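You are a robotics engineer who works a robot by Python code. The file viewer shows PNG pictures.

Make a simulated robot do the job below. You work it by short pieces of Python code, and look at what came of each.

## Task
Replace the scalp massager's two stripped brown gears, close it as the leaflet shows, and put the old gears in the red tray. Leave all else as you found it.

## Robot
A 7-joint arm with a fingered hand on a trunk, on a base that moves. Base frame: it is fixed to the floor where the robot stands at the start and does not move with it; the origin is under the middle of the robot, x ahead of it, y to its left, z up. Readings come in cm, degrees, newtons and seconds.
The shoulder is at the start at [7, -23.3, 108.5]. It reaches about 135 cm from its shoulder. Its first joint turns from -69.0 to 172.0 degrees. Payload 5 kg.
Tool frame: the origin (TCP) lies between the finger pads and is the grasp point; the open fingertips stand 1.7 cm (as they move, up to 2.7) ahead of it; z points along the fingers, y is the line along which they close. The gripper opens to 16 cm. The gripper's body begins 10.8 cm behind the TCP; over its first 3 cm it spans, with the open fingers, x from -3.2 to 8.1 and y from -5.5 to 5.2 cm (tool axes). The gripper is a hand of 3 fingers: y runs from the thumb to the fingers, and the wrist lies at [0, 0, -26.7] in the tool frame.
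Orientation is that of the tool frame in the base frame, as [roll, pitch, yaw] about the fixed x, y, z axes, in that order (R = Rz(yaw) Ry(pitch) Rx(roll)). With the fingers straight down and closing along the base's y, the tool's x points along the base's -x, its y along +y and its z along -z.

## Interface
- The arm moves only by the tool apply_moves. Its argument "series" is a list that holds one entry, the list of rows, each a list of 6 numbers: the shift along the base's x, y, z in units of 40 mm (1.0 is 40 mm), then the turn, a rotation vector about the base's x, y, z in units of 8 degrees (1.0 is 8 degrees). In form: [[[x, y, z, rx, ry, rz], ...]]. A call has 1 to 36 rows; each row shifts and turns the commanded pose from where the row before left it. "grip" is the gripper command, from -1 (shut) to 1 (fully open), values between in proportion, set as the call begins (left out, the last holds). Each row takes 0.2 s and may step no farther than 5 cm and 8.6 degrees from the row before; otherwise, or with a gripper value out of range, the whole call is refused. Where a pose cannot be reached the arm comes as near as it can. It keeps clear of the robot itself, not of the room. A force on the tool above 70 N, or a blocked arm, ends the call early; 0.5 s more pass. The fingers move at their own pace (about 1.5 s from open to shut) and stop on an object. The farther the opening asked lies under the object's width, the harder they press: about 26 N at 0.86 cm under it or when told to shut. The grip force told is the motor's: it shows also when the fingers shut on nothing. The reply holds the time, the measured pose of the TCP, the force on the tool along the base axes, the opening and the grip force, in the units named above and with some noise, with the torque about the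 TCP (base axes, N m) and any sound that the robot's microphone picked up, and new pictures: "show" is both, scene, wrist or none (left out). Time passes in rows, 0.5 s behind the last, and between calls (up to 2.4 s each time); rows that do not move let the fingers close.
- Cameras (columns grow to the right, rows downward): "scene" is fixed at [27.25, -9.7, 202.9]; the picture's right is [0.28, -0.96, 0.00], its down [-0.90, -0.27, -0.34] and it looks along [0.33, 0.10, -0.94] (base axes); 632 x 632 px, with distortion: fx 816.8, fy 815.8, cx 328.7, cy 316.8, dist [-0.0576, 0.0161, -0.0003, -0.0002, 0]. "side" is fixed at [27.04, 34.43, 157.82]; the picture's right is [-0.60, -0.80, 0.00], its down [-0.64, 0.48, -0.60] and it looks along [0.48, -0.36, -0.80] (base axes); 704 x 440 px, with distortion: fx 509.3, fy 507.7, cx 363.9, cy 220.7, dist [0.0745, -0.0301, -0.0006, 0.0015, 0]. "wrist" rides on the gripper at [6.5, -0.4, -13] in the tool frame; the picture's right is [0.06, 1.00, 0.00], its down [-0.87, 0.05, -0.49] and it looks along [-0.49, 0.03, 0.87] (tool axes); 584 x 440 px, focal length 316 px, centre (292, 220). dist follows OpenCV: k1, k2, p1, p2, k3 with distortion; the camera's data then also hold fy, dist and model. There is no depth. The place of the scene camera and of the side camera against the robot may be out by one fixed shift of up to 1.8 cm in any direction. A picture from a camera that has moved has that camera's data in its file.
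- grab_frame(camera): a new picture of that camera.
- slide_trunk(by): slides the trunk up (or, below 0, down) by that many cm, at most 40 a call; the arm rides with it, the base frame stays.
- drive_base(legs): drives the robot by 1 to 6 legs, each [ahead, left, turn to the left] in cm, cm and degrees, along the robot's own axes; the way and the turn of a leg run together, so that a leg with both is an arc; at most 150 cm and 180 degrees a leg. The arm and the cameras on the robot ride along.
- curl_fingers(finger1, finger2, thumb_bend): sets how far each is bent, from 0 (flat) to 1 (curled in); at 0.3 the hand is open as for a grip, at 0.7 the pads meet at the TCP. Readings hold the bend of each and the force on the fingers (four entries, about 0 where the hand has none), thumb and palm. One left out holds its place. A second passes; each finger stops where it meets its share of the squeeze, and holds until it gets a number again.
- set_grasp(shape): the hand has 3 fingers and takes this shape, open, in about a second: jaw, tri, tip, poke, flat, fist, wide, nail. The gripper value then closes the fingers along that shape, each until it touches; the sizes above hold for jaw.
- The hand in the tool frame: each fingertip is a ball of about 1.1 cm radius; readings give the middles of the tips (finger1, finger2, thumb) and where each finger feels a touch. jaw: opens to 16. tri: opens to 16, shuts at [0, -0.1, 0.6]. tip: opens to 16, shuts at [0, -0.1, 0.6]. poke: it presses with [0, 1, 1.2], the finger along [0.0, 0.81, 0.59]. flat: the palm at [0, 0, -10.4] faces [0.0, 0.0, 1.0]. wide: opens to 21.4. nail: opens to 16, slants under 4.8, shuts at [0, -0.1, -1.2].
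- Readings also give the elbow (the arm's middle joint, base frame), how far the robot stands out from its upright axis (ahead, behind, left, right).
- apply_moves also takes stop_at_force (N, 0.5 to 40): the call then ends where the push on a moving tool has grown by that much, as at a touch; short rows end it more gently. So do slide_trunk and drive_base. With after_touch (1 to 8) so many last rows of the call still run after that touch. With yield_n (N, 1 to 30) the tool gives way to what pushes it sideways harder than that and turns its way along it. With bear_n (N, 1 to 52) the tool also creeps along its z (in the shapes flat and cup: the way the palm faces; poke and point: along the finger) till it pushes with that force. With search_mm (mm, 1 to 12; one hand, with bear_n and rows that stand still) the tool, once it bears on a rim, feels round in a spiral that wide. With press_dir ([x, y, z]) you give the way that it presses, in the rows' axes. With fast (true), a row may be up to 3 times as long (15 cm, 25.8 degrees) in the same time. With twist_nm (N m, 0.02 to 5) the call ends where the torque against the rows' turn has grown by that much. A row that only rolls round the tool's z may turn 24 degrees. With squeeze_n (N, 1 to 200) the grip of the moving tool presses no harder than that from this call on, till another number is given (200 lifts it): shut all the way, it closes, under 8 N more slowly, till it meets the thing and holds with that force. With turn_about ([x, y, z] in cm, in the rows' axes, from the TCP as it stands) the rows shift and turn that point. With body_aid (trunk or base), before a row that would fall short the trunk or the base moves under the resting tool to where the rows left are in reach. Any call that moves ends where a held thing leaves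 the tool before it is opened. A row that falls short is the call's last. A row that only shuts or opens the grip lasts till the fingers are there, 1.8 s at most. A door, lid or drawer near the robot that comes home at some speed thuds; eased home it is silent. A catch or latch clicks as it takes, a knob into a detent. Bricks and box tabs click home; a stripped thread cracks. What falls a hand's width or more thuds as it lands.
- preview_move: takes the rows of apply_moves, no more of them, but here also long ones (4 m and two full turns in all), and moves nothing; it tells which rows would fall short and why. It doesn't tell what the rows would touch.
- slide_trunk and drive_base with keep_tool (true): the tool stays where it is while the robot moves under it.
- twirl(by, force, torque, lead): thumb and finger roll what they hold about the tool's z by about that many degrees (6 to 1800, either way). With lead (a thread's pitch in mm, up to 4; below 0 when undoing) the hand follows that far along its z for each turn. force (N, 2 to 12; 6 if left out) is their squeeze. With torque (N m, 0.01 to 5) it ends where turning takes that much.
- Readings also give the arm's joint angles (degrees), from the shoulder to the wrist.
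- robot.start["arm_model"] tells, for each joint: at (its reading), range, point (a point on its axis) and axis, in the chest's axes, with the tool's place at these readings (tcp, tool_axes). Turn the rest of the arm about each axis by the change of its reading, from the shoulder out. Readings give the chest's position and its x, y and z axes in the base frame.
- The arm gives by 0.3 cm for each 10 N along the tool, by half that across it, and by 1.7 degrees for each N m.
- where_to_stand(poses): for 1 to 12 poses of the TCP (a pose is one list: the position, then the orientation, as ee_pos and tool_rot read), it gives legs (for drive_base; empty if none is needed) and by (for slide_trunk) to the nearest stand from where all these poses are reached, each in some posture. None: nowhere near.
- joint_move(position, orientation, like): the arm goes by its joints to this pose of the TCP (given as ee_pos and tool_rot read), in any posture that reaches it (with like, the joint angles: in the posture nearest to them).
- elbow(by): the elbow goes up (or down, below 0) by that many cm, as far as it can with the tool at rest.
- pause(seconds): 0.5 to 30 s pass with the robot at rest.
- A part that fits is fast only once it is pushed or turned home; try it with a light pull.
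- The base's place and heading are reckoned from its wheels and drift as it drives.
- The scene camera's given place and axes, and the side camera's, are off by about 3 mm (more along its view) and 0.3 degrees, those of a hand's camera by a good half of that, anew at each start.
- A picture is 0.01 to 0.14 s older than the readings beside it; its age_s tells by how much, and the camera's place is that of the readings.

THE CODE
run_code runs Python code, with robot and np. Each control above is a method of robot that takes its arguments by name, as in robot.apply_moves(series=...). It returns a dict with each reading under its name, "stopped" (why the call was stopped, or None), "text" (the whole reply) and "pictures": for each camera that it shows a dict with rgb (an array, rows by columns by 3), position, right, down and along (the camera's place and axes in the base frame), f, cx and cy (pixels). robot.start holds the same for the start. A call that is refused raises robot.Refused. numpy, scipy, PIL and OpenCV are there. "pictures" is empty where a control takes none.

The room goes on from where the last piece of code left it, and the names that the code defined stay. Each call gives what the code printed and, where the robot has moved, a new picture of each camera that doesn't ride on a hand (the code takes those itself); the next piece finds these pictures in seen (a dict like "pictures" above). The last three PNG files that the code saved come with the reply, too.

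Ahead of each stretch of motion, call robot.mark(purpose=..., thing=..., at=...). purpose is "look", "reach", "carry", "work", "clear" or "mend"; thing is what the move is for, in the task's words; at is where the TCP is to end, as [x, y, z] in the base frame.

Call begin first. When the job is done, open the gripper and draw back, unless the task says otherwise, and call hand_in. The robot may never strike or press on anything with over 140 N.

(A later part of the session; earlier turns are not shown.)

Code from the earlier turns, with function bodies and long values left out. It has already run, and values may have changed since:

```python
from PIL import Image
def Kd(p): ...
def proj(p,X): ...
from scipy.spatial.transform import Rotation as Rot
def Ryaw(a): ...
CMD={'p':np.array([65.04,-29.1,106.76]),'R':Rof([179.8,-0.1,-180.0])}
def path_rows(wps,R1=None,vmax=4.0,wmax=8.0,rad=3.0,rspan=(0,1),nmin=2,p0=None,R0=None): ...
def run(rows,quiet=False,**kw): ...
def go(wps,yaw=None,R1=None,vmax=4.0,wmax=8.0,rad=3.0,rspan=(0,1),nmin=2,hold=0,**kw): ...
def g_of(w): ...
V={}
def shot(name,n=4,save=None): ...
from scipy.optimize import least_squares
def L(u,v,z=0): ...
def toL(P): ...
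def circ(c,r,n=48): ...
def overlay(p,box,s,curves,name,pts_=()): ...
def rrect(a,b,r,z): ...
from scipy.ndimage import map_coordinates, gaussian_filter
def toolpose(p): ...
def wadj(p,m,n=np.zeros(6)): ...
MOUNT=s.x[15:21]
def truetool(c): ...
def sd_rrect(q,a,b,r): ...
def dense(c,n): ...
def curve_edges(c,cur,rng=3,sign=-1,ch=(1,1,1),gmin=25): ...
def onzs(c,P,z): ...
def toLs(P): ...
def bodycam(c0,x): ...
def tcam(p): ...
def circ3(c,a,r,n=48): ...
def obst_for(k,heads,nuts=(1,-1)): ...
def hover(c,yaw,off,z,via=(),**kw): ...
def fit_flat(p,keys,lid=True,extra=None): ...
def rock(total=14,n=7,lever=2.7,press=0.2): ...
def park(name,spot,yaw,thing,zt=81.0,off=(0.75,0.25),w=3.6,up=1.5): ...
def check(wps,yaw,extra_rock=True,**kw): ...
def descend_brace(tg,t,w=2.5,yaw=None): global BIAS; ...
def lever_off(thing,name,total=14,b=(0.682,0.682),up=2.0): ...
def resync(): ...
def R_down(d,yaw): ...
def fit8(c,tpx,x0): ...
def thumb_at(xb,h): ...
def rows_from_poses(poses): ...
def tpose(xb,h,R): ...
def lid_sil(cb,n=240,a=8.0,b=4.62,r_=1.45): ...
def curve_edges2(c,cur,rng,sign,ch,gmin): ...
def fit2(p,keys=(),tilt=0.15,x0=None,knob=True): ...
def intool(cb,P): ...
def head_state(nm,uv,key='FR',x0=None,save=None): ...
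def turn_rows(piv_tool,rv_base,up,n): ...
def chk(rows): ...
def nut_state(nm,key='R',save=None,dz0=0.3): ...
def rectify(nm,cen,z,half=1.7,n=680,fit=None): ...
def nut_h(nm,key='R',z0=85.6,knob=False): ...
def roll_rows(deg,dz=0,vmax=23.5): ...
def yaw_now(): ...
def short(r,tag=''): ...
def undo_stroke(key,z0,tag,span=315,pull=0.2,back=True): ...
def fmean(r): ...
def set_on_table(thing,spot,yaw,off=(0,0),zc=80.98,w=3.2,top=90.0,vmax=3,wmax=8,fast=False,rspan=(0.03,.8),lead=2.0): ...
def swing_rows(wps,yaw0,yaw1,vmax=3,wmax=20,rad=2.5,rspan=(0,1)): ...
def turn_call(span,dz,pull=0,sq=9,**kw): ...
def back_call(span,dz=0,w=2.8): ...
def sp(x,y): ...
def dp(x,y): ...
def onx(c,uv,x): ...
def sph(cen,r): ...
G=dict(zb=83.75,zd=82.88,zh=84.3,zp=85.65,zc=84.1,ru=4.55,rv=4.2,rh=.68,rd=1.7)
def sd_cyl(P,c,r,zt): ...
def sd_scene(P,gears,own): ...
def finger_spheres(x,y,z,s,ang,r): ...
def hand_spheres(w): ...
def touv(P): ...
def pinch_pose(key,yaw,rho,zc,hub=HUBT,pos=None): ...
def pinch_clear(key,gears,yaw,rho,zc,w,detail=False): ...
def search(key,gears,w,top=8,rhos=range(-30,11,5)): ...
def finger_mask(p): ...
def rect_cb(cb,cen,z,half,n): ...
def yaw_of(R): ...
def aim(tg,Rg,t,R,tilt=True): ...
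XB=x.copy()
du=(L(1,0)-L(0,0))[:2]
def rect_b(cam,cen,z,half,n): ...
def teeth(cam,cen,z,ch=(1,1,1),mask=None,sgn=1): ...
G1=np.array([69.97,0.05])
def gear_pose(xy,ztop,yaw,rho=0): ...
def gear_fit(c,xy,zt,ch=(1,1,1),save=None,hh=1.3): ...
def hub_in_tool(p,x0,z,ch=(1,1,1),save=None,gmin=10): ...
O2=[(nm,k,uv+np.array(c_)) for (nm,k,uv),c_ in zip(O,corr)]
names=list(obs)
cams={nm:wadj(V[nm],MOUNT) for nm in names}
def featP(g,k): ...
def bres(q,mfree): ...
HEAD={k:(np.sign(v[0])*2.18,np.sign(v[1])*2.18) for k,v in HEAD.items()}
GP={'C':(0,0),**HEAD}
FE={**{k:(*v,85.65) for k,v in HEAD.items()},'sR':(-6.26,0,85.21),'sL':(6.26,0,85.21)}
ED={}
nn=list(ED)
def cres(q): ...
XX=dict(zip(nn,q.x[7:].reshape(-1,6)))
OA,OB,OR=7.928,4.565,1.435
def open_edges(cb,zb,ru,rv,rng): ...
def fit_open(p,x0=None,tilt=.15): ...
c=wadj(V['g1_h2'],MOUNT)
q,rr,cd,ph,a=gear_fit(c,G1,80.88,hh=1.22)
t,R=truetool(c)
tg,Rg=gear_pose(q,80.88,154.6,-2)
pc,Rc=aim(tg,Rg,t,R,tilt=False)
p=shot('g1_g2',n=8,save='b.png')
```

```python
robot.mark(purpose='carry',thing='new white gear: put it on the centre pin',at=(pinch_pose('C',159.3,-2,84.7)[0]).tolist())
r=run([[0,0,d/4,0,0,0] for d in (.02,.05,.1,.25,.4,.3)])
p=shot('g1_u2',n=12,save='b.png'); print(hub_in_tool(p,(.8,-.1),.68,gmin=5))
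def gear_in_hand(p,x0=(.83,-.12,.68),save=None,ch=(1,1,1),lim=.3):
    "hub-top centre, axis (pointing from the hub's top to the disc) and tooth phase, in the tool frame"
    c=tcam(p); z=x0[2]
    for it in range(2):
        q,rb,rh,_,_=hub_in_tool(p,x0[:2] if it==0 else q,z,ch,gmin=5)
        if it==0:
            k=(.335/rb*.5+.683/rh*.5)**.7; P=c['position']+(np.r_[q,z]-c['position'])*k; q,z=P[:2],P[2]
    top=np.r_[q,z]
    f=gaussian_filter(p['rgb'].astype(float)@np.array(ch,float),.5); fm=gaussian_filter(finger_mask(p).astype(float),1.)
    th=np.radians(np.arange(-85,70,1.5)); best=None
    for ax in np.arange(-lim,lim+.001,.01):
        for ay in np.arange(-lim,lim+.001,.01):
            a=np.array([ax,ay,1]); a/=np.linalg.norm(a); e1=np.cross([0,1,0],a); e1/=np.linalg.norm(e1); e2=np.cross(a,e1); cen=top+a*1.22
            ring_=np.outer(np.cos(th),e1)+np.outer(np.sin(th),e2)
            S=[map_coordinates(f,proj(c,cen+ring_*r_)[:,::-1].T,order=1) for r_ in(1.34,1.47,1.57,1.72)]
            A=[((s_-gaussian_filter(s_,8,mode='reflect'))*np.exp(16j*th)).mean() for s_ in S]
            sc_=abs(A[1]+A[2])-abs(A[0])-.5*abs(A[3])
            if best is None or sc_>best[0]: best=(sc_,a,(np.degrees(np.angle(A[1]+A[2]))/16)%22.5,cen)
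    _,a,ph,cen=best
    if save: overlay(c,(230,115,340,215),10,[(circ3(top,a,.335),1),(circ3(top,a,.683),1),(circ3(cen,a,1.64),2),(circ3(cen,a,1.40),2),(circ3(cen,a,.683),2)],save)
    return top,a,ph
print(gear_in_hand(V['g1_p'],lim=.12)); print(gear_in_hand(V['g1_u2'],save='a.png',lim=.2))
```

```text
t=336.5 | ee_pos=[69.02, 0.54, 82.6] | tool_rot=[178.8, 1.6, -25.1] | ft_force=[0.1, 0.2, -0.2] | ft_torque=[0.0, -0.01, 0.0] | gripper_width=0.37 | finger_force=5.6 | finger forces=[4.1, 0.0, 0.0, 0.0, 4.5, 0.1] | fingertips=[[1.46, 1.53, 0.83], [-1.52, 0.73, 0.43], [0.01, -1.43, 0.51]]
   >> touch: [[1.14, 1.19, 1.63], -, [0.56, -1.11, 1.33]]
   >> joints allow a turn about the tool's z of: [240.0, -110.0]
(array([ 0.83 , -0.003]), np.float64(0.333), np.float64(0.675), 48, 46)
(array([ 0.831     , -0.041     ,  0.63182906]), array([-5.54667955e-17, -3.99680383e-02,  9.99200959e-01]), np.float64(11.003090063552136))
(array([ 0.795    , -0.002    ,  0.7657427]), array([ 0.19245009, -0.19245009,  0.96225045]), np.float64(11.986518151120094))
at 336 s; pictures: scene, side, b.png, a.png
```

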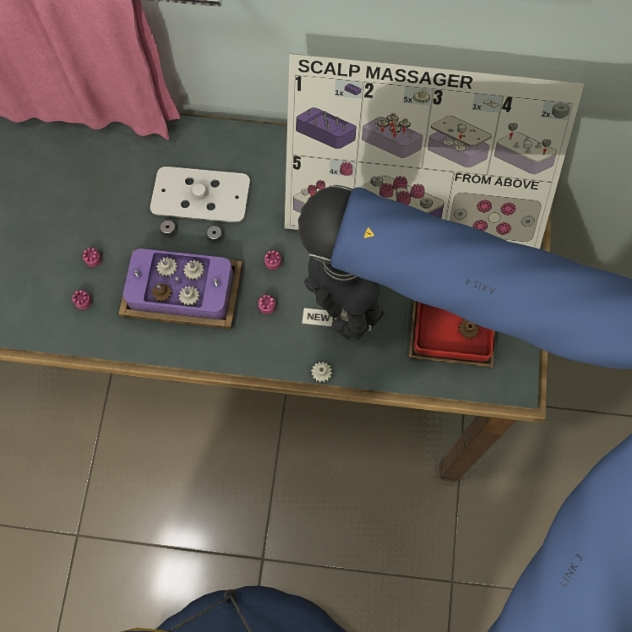

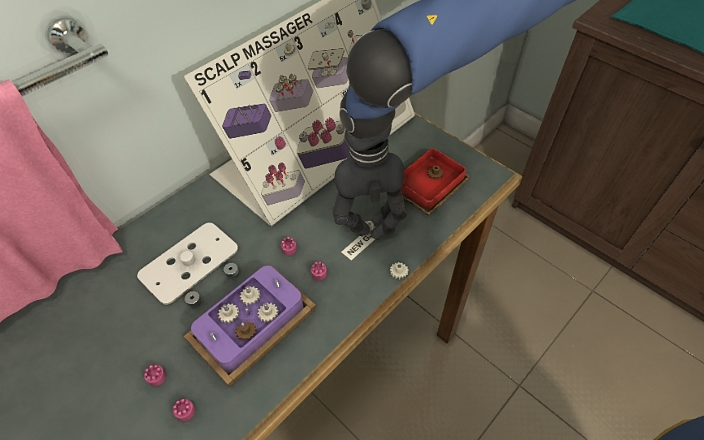

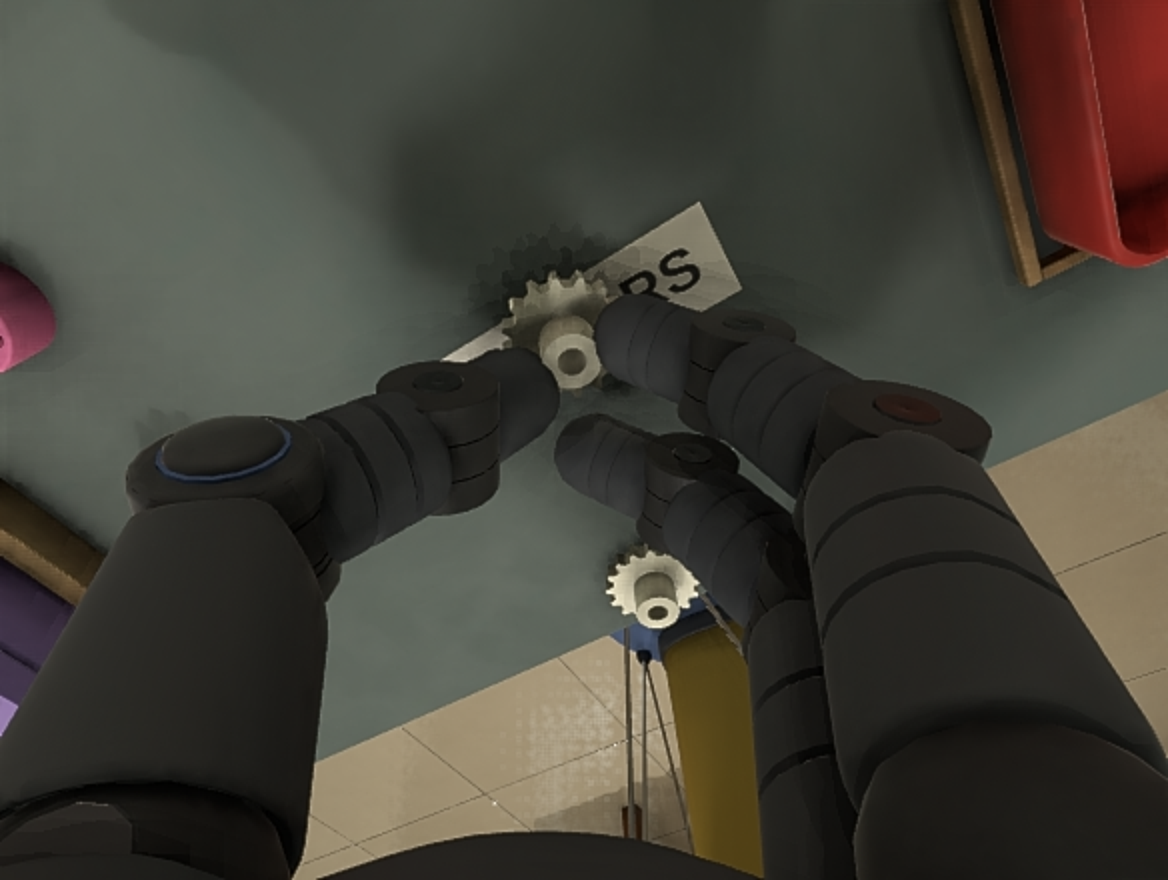

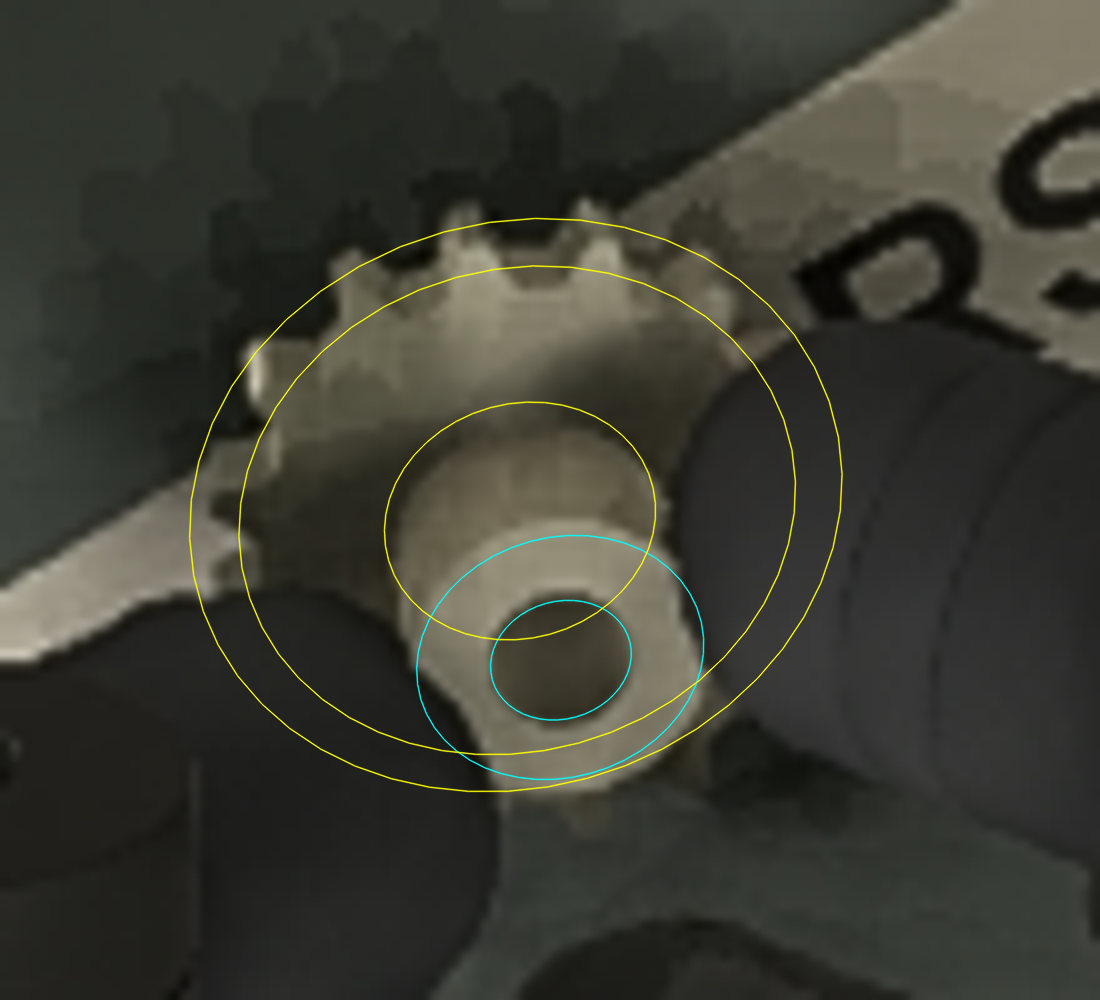

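```python
def big(nm,box=(240,125,320,205),s=8):
    im=np.array(Image.fromarray(V[nm]['rgb']).crop(box).resize(((box[2]-box[0])*s,(box[3]-box[1])*s),Image.LANCZOS)).astype(float)
    return (255*np.clip(im/np.percentile(im,99),0,1)**.8).astype(np.uint8)
p=shot('g1_u2',n=32)
Image.fromarray(np.hstack([big('g1_p'),big('g1_u2')])).save('a.png')
```

```text
at 336 s; pictures: a.png
```

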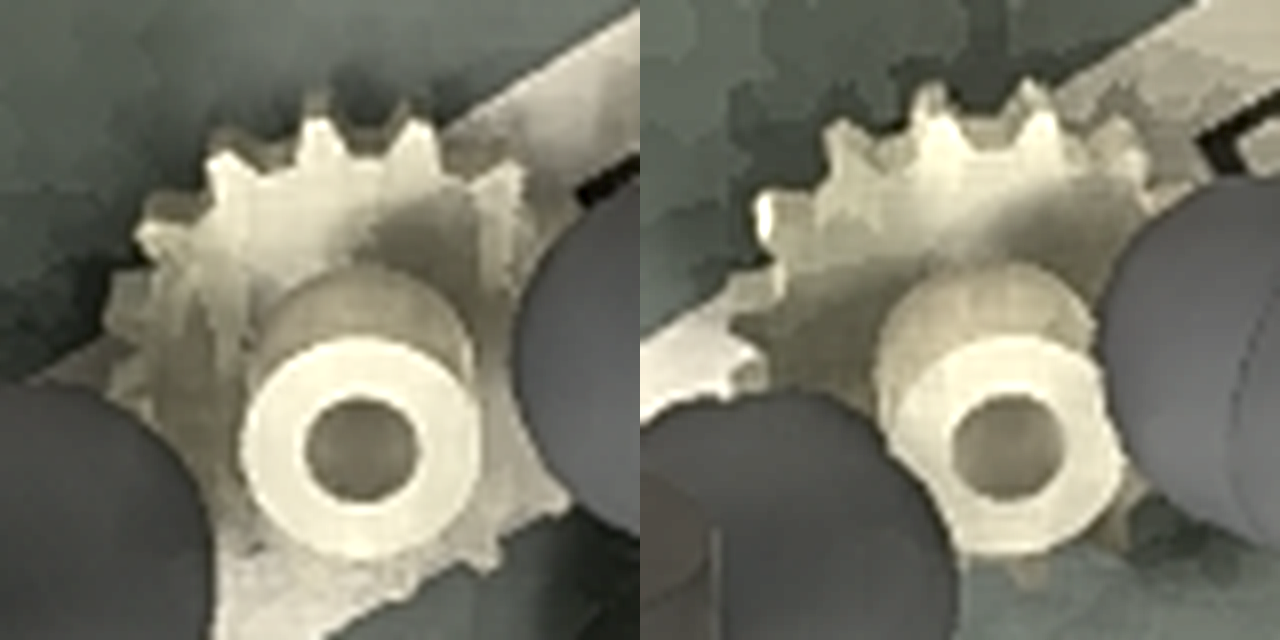

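```python
def gear_by_tips(nm,top,tips,box=(240,125),s=8):
    c=tcam(V[nm]); uv=np.array(tips)/s+box-.5+.5/s; top=np.array(top)
    def model(q):
        a=np.r_[q[:2],1]; a/=np.linalg.norm(a); e1=np.cross([0,1,0],a); e1/=np.linalg.norm(e1); e2=np.cross(a,e1); cen=top+a*1.22
        th=np.radians(q[2]+22.5*np.arange(16)); return proj(c,cen+q[3]*(np.outer(np.cos(th),e1)+np.outer(np.sin(th),e2)))
    def res(q):
        M=model(q); d=uv[:,None]-M[None]; i=np.linalg.norm(d,axis=2).argmin(1); return np.r_[d[np.arange(len(uv)),i].ravel(),(q[3]-1.63)/.02]
    f=min((least_squares(res,[0,0,ph,1.63],loss='soft_l1',f_scale=.5) for ph in(0,7,11,15)),key=lambda f:f.cost)
    print(nm,'axis',np.round(f.x[:2],3),'phase %.1f r %.3f'%(f.x[2]%22.5,f.x[3]),np.round(f.fun,1),'world down in tool',np.round(toolpose(V[nm])[1].inv().apply([0,0,-1]),3))
    a=np.r_[f.x[:2],1]; return a/np.linalg.norm(a),f.x[2]%22.5
q,*_=hub_in_tool(V['g1_p'],(.8,-.1),.72); gear_by_tips('g1_p',[*q,.72],[(318,120),(417,121),(512,170),(220,157),(145,237),(565,505),(488,566)])
q,*_=hub_in_tool(V['g1_u2'],(.8,-.1),.74); GT=np.r_[q,.74]; print(GT)
GA,GPH=gear_by_tips('g1_u2',GT,[(298,117),(403,116),(500,160),(102,325),(393,583),(482,545)])
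```

```text
g1_p axis [ 0.024 -0.028] phase 9.8 r 1.613 [ 0.5 -0.1 -0.4 -0.4 -0.4  0.5  0.5 -0.1  0.3  1.2  0.2 -0.2 -0.4 -0.1
 -0.9] world down in tool [ 0.028 -0.021  0.999]
[ 0.806 -0.003  0.74 ]
g1_u2 axis [ 0.052 -0.118] phase 8.9 r 1.608 [-0.1 -0.  -0.1  0.   0.1  0.8  1.1  0.4 -0.2 -0.1 -0.1 -0.4 -1.1] world down in tool [ 0.028 -0.021  0.999]
at 336 s; pictures: none, as the robot has not moved
```

```python
def finger_spheres(x,y,z,s,ang,r,hw=.5):
    a=np.array([0,-s*np.sin(ang),np.cos(ang)]); b=np.array([0,s*np.cos(ang),np.sin(ang)]); c=np.array([x,y,z]); ex=np.array([1,0,0])
    S=[(c-a*t,r) for t in(0,.5,1,1.5,2)]+[(c-a*2.65,r+.2),(c-a*3.6,r+.15)]
    S+=[(c+a*aa+b*bb+ex*xx,.12) for aa,bb in((1.06,.6),(.5,.9),(0,1.12),(-.5,1.12)) for xx in(-hw,0,hw)]
    return np.array([q[0] for q in S]),np.array([q[1] for q in S])
def hand_sph(y1,y2,yt):
    F=[finger_spheres(1.5,y1,.62,1,np.radians(39),1.08),finger_spheres(-1.5,y2,.6,1,np.radians(39),1.08),finger_spheres(0,yt,.53,-1,np.radians(24),1.12,.6)]
    return np.vstack([f[0] for f in F]),np.concatenate([f[1] for f in F]),np.repeat([0,1,2],len(F[0][1]))
def hand_spheres(w): return hand_sph(w/2+1.02,w/2+1.02,-(w/2+1.2))
def clear_at(t,R,hs,gears,own,n=4,skip=()):
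    S,r,who=hs; d=sd_scene(touv(t+R.apply(S)),gears,own); m={k:(v-r) for k,v in d.items() if k not in skip}
    return sorted([(round(float(v.min()),2),k,['f1','f2','th'][who[v.argmin()]]) for k,v in m.items()])[:n]
def upright_pose(P,top,a,yaw):
    "tool pose that puts the tool point top at P with the tool direction a straight down"
    Rl=Rot.align_vectors([[0,0,1]],[a])[0]; R=Ryaw(yaw)*Rl
    return np.array(P)-R.apply(top),R
for yaw in (156,158.6,161):
    for dz in (.6,.3,.1):
        t,R=upright_pose(L(0,0,84.48+dz),GT,GA,yaw)
        print(yaw,dz,clear_at(t,R,hand_sph(1.5,.75,-1.43),['NL','FL','FR','NR'],'C',3,['discC']),clear_at(t,R,hand_spheres(1.4),['NL','FL','FR','NR'],'C',3,['discC']))
tg,Rg=upright_pose(L(0,0,84.48+3.9),GT,GA,158.8); tg[:2]+=XB[:2]; print(tg)
wps=[CMD['p']+[0,0,5.5],np.r_[tg[:2]-du*6,90.6],np.r_[tg[:2],90.4],tg]
rows,_,_=path_rows(wps,Rg,vmax=3.4,rad=3,rspan=(.15,.85)); chk(rows); print(len(rows))
r=run(rows)
p=shot('g1_c',n=24,save='b.png'); Image.fromarray(np.hstack([big('g1_u2'),big('g1_c')])).save('a.png')
```

```text
156 0.6 [(0.16, 'pinNL', 'f2'), (0.18, 'hubNL', 'f2'), (0.24, 'hubFL', 'th')] [(0.04, 'hubFL', 'th'), (0.13, 'pinFL', 'th'), (0.24, 'hubNR', 'f1')]
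156 0.3 [(-0.03, 'hubNL', 'f2'), (0.16, 'pinNL', 'f2'), (0.17, 'hubFL', 'th')] [(0.03, 'hubFL', 'th'), (0.05, 'hubNR', 'f1'), (0.07, 'pinFL', 'th')]
156 0.1 [(-0.14, 'hubNL', 'f2'), (0.08, 'hubFL', 'th'), (0.13, 'discFL', 'th')] [(-0.03, 'hubFL', 'th'), (0.0, 'discFL', 'th'), (0.01, 'pinFL', 'th')]
158.6 0.6 [(0.25, 'hubNL', 'f2'), (0.27, 'pinNL', 'f2'), (0.33, 'hubFL', 'th')] [(0.17, 'hubFL', 'th'), (0.24, 'pinFL', 'th'), (0.3, 'hubNR', 'f1')]
158.6 0.3 [(0.06, 'hubNL', 'f2'), (0.25, 'hubFL', 'th'), (0.26, 'hubNR', 'f1')] [(0.12, 'hubFL', 'th'), (0.17, 'hubNR', 'f1'), (0.19, 'pinFL', 'th')]
158.6 0.1 [(-0.05, 'hubNL', 'f2'), (0.12, 'discNL', 'th'), (0.17, 'discFL', 'th')] [(0.0, 'discFL', 'th'), (0.06, 'hubFL', 'th'), (0.13, 'pinFL', 'th')]
161 0.6 [(0.32, 'hubNL', 'f2'), (0.37, 'pinNL', 'f2'), (0.42, 'hubFL', 'th')] [(0.29, 'hubFL', 'th'), (0.34, 'pinFL', 'th'), (0.38, 'hubNR', 'f1')]
161 0.3 [(0.14, 'hubNL', 'f2'), (0.32, 'discNL', 'th'), (0.34, 'discFL', 'th')] [(0.2, 'discFL', 'th'), (0.2, 'hubFL', 'th'), (0.24, 'hubNR', 'f2')]
161 0.1 [(0.05, 'hubNL', 'f2'), (0.12, 'discNL', 'th'), (0.2, 'discFL', 'th')] [(0.0, 'discFL', 'th'), (0.14, 'discNL', 'th'), (0.14, 'hubFL', 'th')]
[66.14221531 27.21454355 89.15555492]
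13
t=340.1 | ee_pos=[66.15, 27.17, 89.17] | tool_rot=[173.4, 2.9, -21.4] | ft_force=[0.7, 0.5, 0.1] | ft_torque=[-0.01, -0.01, 0.0] | gripper_width=0.36 | finger_force=4.9 | finger forces=[4.1, 0.0, 0.1, 0.0, 4.2, 0.0] | fingertips=[[1.46, 1.53, 0.83], [-1.52, 0.73, 0.43], [0.01, -1.43, 0.51]]
   >> touch: [[1.21, 1.24, 1.62], -, [0.66, -1.11, 1.28]]
   >> joints allow a turn about the tool's z of: [240.0, -110.0]
at 340 s; pictures: scene, side, b.png, a.png
```

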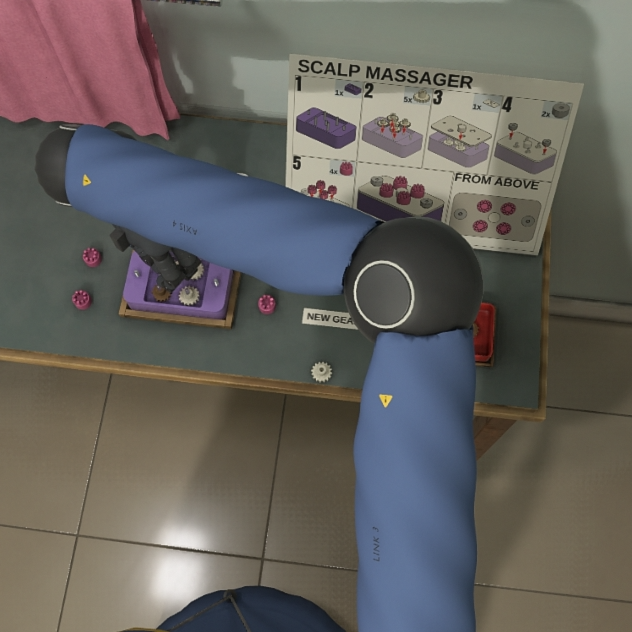

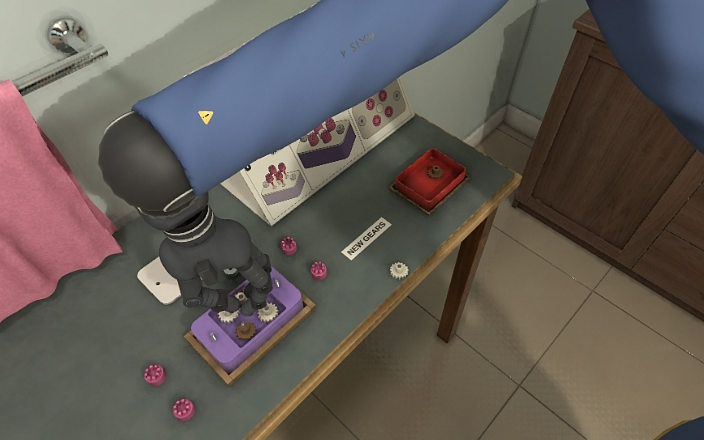

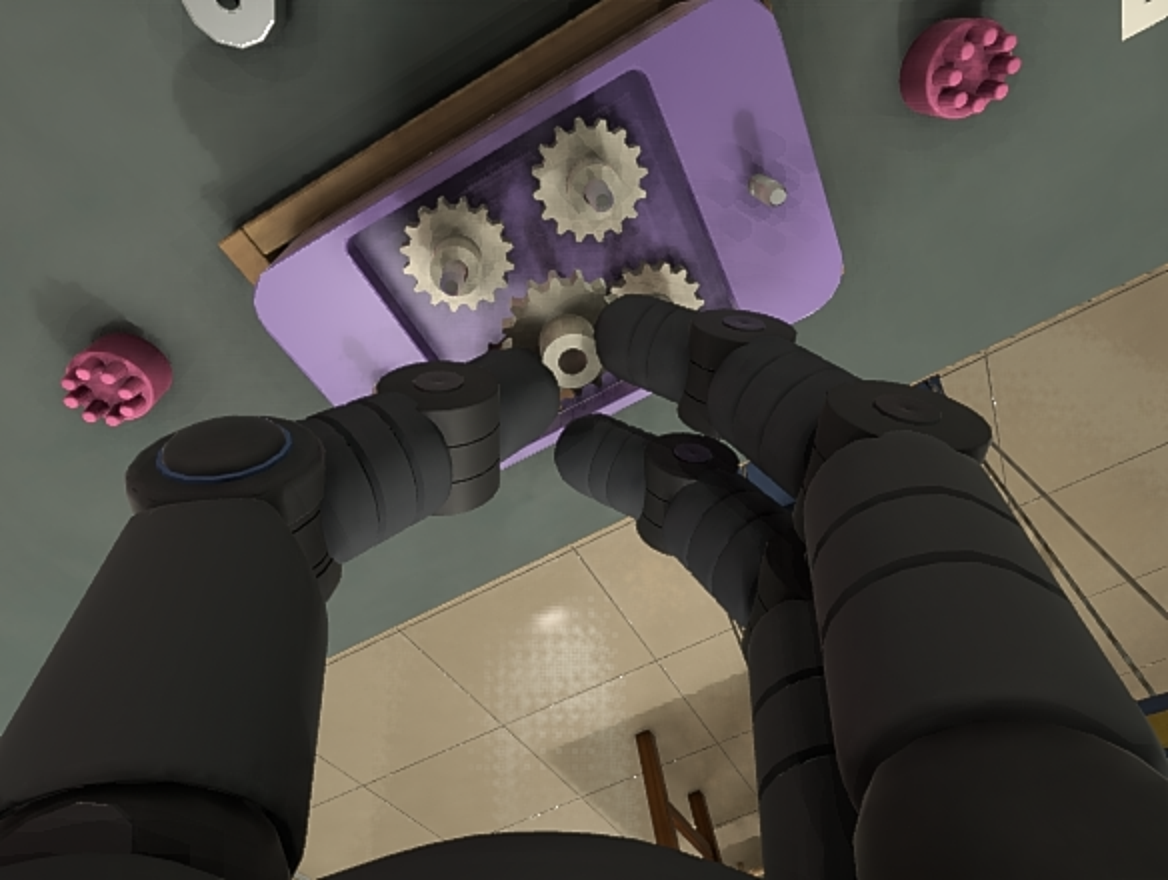

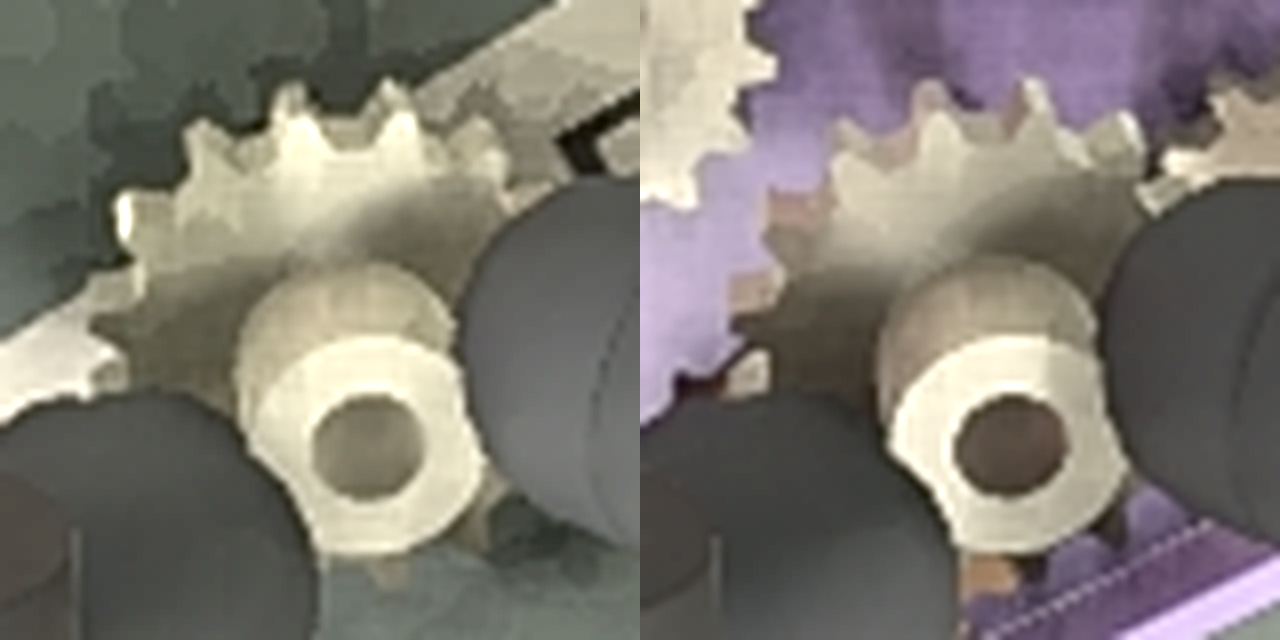

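```python
def gear_err(nm,key,top,a):
    x,cb,t,R=fit_open(V[nm]); T=t+R.apply(top); A=R.apply(a); B=T+A*1.85
    print(nm,'body',np.round(x,2),'top',np.round(touv(T)[0]-[*GP[key],84.48],2),'bottom',np.round(touv(B)[0]-[*GP[key],0],2),'axis',np.round(A[:2],3),'yaw %.1f'%yaw_of(R))
    return x,cb,t,R
q,*_=hub_in_tool(V['g1_c'],(.8,0),.74); GT=np.r_[q,.74]; print(GT)
x,cb,t,R=gear_err('g1_c','C',GT,GA)
tg,Rg=upright_pose(L(0,0,84.48+2.15),GT,GA,159.5); pc,Rc=aim(tg,Rg,t,R); print(np.round(pc-CMD['p'],2))
r=go([pc+[0,0,.9],pc],R1=Rc,rspan=(0,.5),vmax=.6,rad=.3)
p=shot('g1_d',n=16,save='b.png'); print(hub_in_tool(p,(.8,0),.74)); x,cb,t,R=gear_err('g1_d','C',GT,GA)
```

```text
[0.819 0.009 0.74 ]
g1_c body [-0.21 -0.    0.11  0.08 -0.12  0.12] top [ 0.1  -0.    3.79] bottom [ 0.1  -0.   86.42] axis [-0.002  0.   ] yaw 158.5
[ 0.01 -0.11 -1.64]
t=341.1 | ee_pos=[66.11, 27.12, 87.5] | tool_rot=[173.3, 3.0, -20.6] | ft_force=[0.0, -0.2, -0.8] | ft_torque=[0.04, 0.02, 0.01] | gripper_width=0.36 | finger_force=5.0 | finger forces=[4.0, 0.1, 0.0, 0.0, 4.2, 0.1] | fingertips=[[1.46, 1.53, 0.83], [-1.52, 0.73, 0.43], [0.01, -1.43, 0.51]]
   >> touch: [[1.22, 1.2, 1.52], -, [0.65, -1.02, 1.28]]
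   >> joints allow a turn about the tool's z of: [240.0, -110.0]
(array([0.819, 0.007]), np.float64(0.332), np.float64(0.677), 48, 48)
g1_d body [-0.19  0.05  0.09  0.07 -0.13  0.07] top [-0.05 -0.02  2.14] bottom [-5.000e-02 -3.000e-02  8.477e+01] axis [-0.003 -0.001] yaw 159.3
at 341 s; pictures: scene, side, b.png
```

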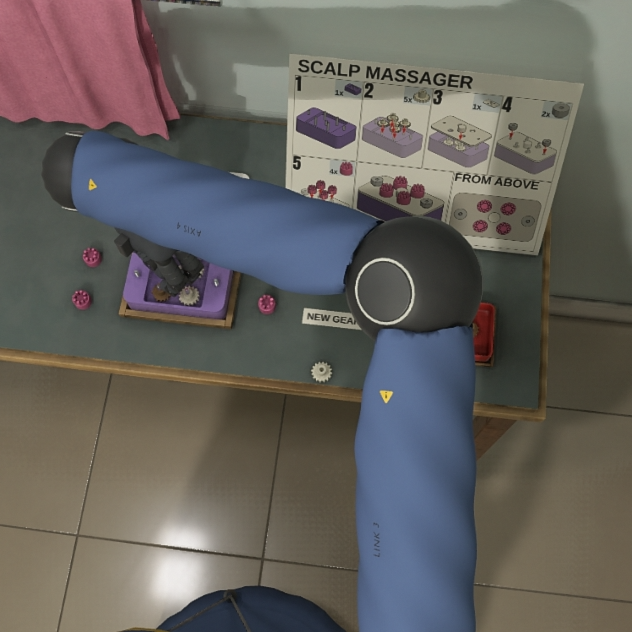

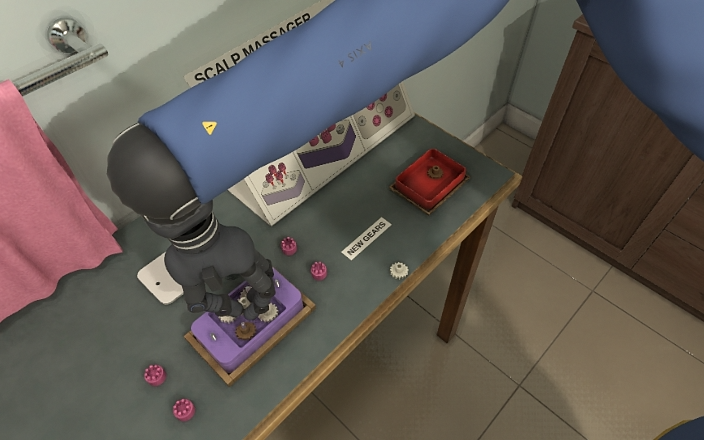

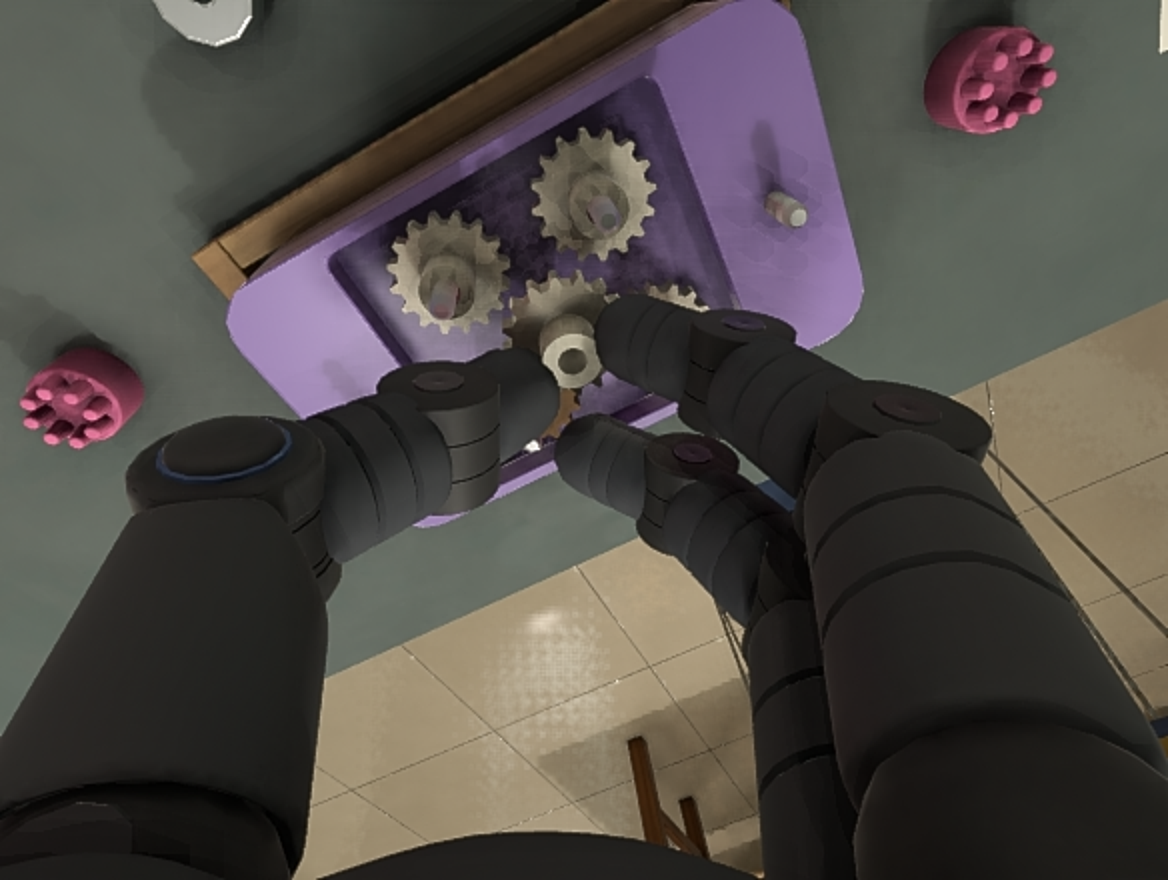

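```python
def uv2b(du_,dv_): return (L(du_,dv_)-L(0,0))[:2]
def down(dz,dxy=(0,0),f=2.5,v=.22,**kw):
    n=max(2,int(np.ceil(dz/v))); rows=np.zeros((n,6)); rows[:,2]=-dz/n/4; rows[0,:2]=np.array(dxy)/4
    r=run(rows,stop_at_force=f,**kw)
    if r['stopped']: CMD['p'][2]=r['ee_pos'][2]-.03*max(r['ft_force'][2],0)
    return r
r=down(1.9,uv2b(.04,.025))
p=shot('g1_e',n=16,save='b.png'); print(hub_in_tool(p,(.8,0),.74)); x,cb,t,R=gear_err('g1_e','C',GT,GA)
Image.fromarray(np.hstack([big('g1_d'),big('g1_e')])).save('a.png')
```

```text
t=343.3 | ee_pos=[66.17, 27.21, 85.55] | tool_rot=[173.5, 3.1, -20.7] | ft_force=[0.5, 1.1, -0.7] | ft_torque=[-0.01, -0.01, 0.0] | gripper_width=0.37 | finger_force=4.9 | finger forces=[4.1, 0.0, 0.1, 0.0, 4.4, 0.0] | fingertips=[[1.52, 1.56, 0.83], [-1.52, 0.73, 0.43], [-0.03, -1.33, 0.33]]
   >> touch: [[1.13, 1.15, 1.58], -, [0.63, -0.96, 1.25]]
   >> joints allow a turn about the tool's z of: [240.0, -110.0]
(array([0.811, 0.053]), np.float64(0.336), np.float64(0.676), 48, 48)
g1_e body [-0.16  0.09  0.02  0.15 -0.11  0.07] top [ 0.04 -0.03  0.27] bottom [ 4.00e-02 -3.00e-02  8.29e+01] axis [-0.003  0.   ] yaw 159.3
at 343 s; pictures: scene, side, b.png, a.png
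```

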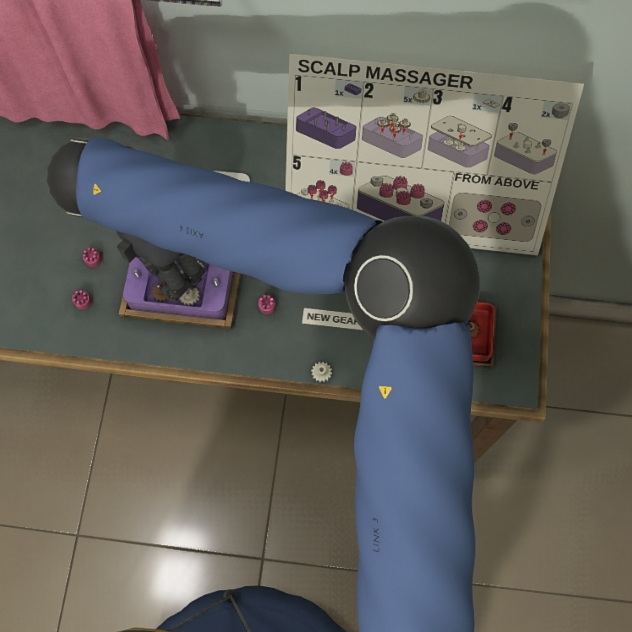

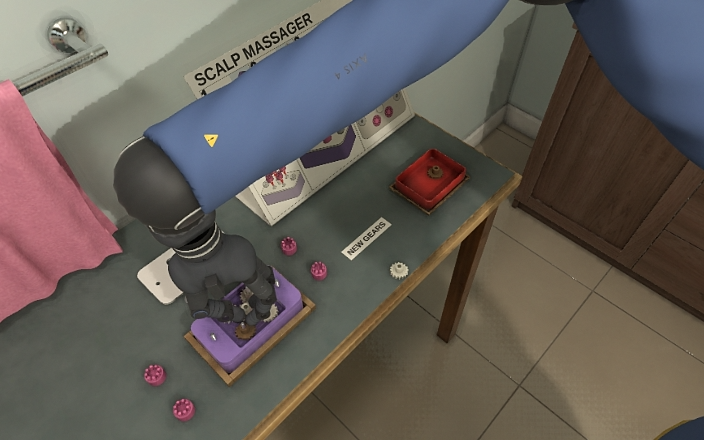

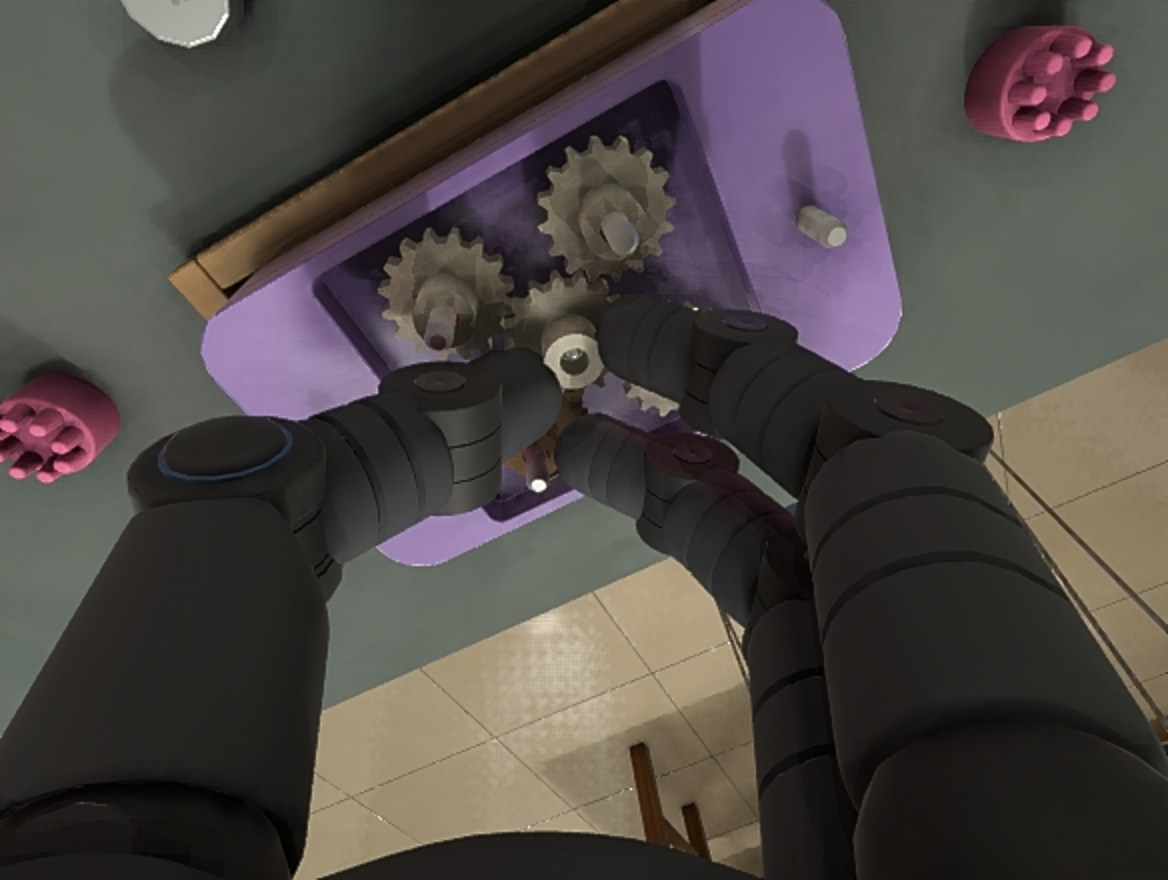

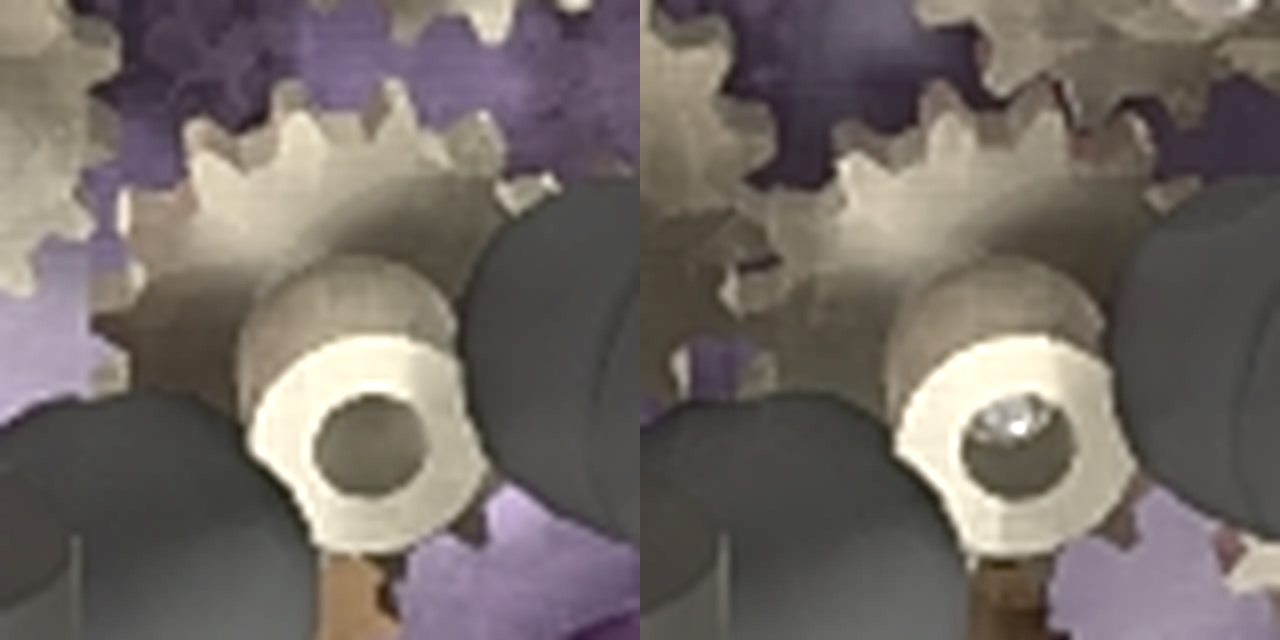

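```python
r=down(.16)
robot.mark(purpose='clear',thing='new centre gear',at=(CMD['p']+[0,0,3.5]).tolist())
r=run([[0]*6],grip=g_of(1.45))
p=shot('g1_f',n=16,save='b.png'); print(hub_in_tool(p,(.8,0),.85)); x,cb,t,R=fit_open(p); print(np.round(intool(cb,L(0,0,84.48)),2))
Image.fromarray(np.hstack([big('g1_e'),big('g1_f')])).save('a.png')
HUBT=np.array([.77,-.09,.57])
def search2(key,gears,w,yaws,rhos=range(-30,11,5),rolls=(0,)):
    hs=hand_spheres(w); S,rr,who=hs; out=[]
    for yaw in yaws:
        for rho in rhos:
            t,R=pinch_pose(key,yaw,rho,0,HUBT); P=touv(t+R.apply(S))
            lo,hi=84.2,85.4
            for _ in range(7):
                m=(lo+hi)/2; d=sd_scene(P+[0,0,m],gears,key)
                if min((v-rr).min() for v in d.values())>0.02: hi=m
                else: lo=m
            out.append((round(hi,2),yaw,rho))
    best={}
    for zc,yaw,rho in out:
        if yaw not in best or (zc,abs(rho))<(best[yaw][0],abs(best[yaw][1])): best[yaw]=(zc,rho)
    print(key,w,[(y,float(v[0]),v[1]) for y,v in best.items() if v[0]<=min(b[0] for b in best.values())+.2]); return out
o1=search2('NL',['C','FL','FR','NR'],1.45,range(-70,262,3))
```

```text
t=344.2 | ee_pos=[66.19, 27.18, 85.53] | tool_rot=[173.5, 3.1, -20.7] | ft_force=[0.2, 0.2, -0.4] | ft_torque=[-0.01, -0.01, 0.0] | gripper_width=0.37 | finger_force=5.2 | finger forces=[3.8, 0.0, 0.0, 0.1, 4.7, 0.0] | fingertips=[[1.52, 1.56, 0.83], [-1.52, 0.73, 0.43], [-0.03, -1.33, 0.33]]
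   >> touch: [[1.15, 1.21, 1.61], -, [0.64, -0.98, 1.3]]
   >> joints allow a turn about the tool's z of: [240.0, -120.0]
   >> stopped in row 2: the force on the tool changed by as much as was asked; the commanded pose now lies on the row's line, as far along as the tool got
   STOPPED: stopped in row 2: the force on the tool changed by as much as was asked; the commanded pose now lies on the row's line, as far along as the tool got
t=345.2 | ee_pos=[66.21, 27.05, 85.55] | tool_rot=[173.5, 3.1, -20.7] | ft_force=[-0.4, 0.3, -0.5] | ft_torque=[0.0, 0.0, 0.02] | gripper_width=1.38 | finger_force=0.1 | finger forces=[0.1, 0.0, 0.1, 0.1, 0.0, 0.0] | fingertips=[[1.39, 1.81, 0.57], [-1.45, 1.85, 0.62], [-0.02, -1.84, 0.51]]
   >> mean force: [-0.32, 0.14, -0.1]
   >> joints allow a turn about the tool's z of: [240.0, -120.0]
(array([ 0.885, -0.059]), np.float64(0.327), np.float64(0.673), 48, 48)
[ 0.81 -0.03  0.99]
NL 1.45 [(-58, 84.7, -30), (-55, 84.63, -25), (-52, 84.57, -20), (-49, 84.57, -20), (-46, 84.54, -15), (-43, 84.56, -15), (-40, 84.56, -30), (-37, 84.59, -30), (-34, 84.74, -30), (122, 84.72, -15), (125, 84.68, -10), (128, 84.62, -30), (131, 84.62, -30), (134, 84.62, -30), (137, 84.64, -30), (140, 84.66, -30), (143, 84.67, -30), (146, 84.69, -30), (149, 84.71, -25), (152, 84.72, -25), (155, 84.73, -25), (158, 84.73, -25), (176, 84.73, -10), (179, 84.73, -10)]
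at 345 s; pictures: scene, side, b.png, a.png
```

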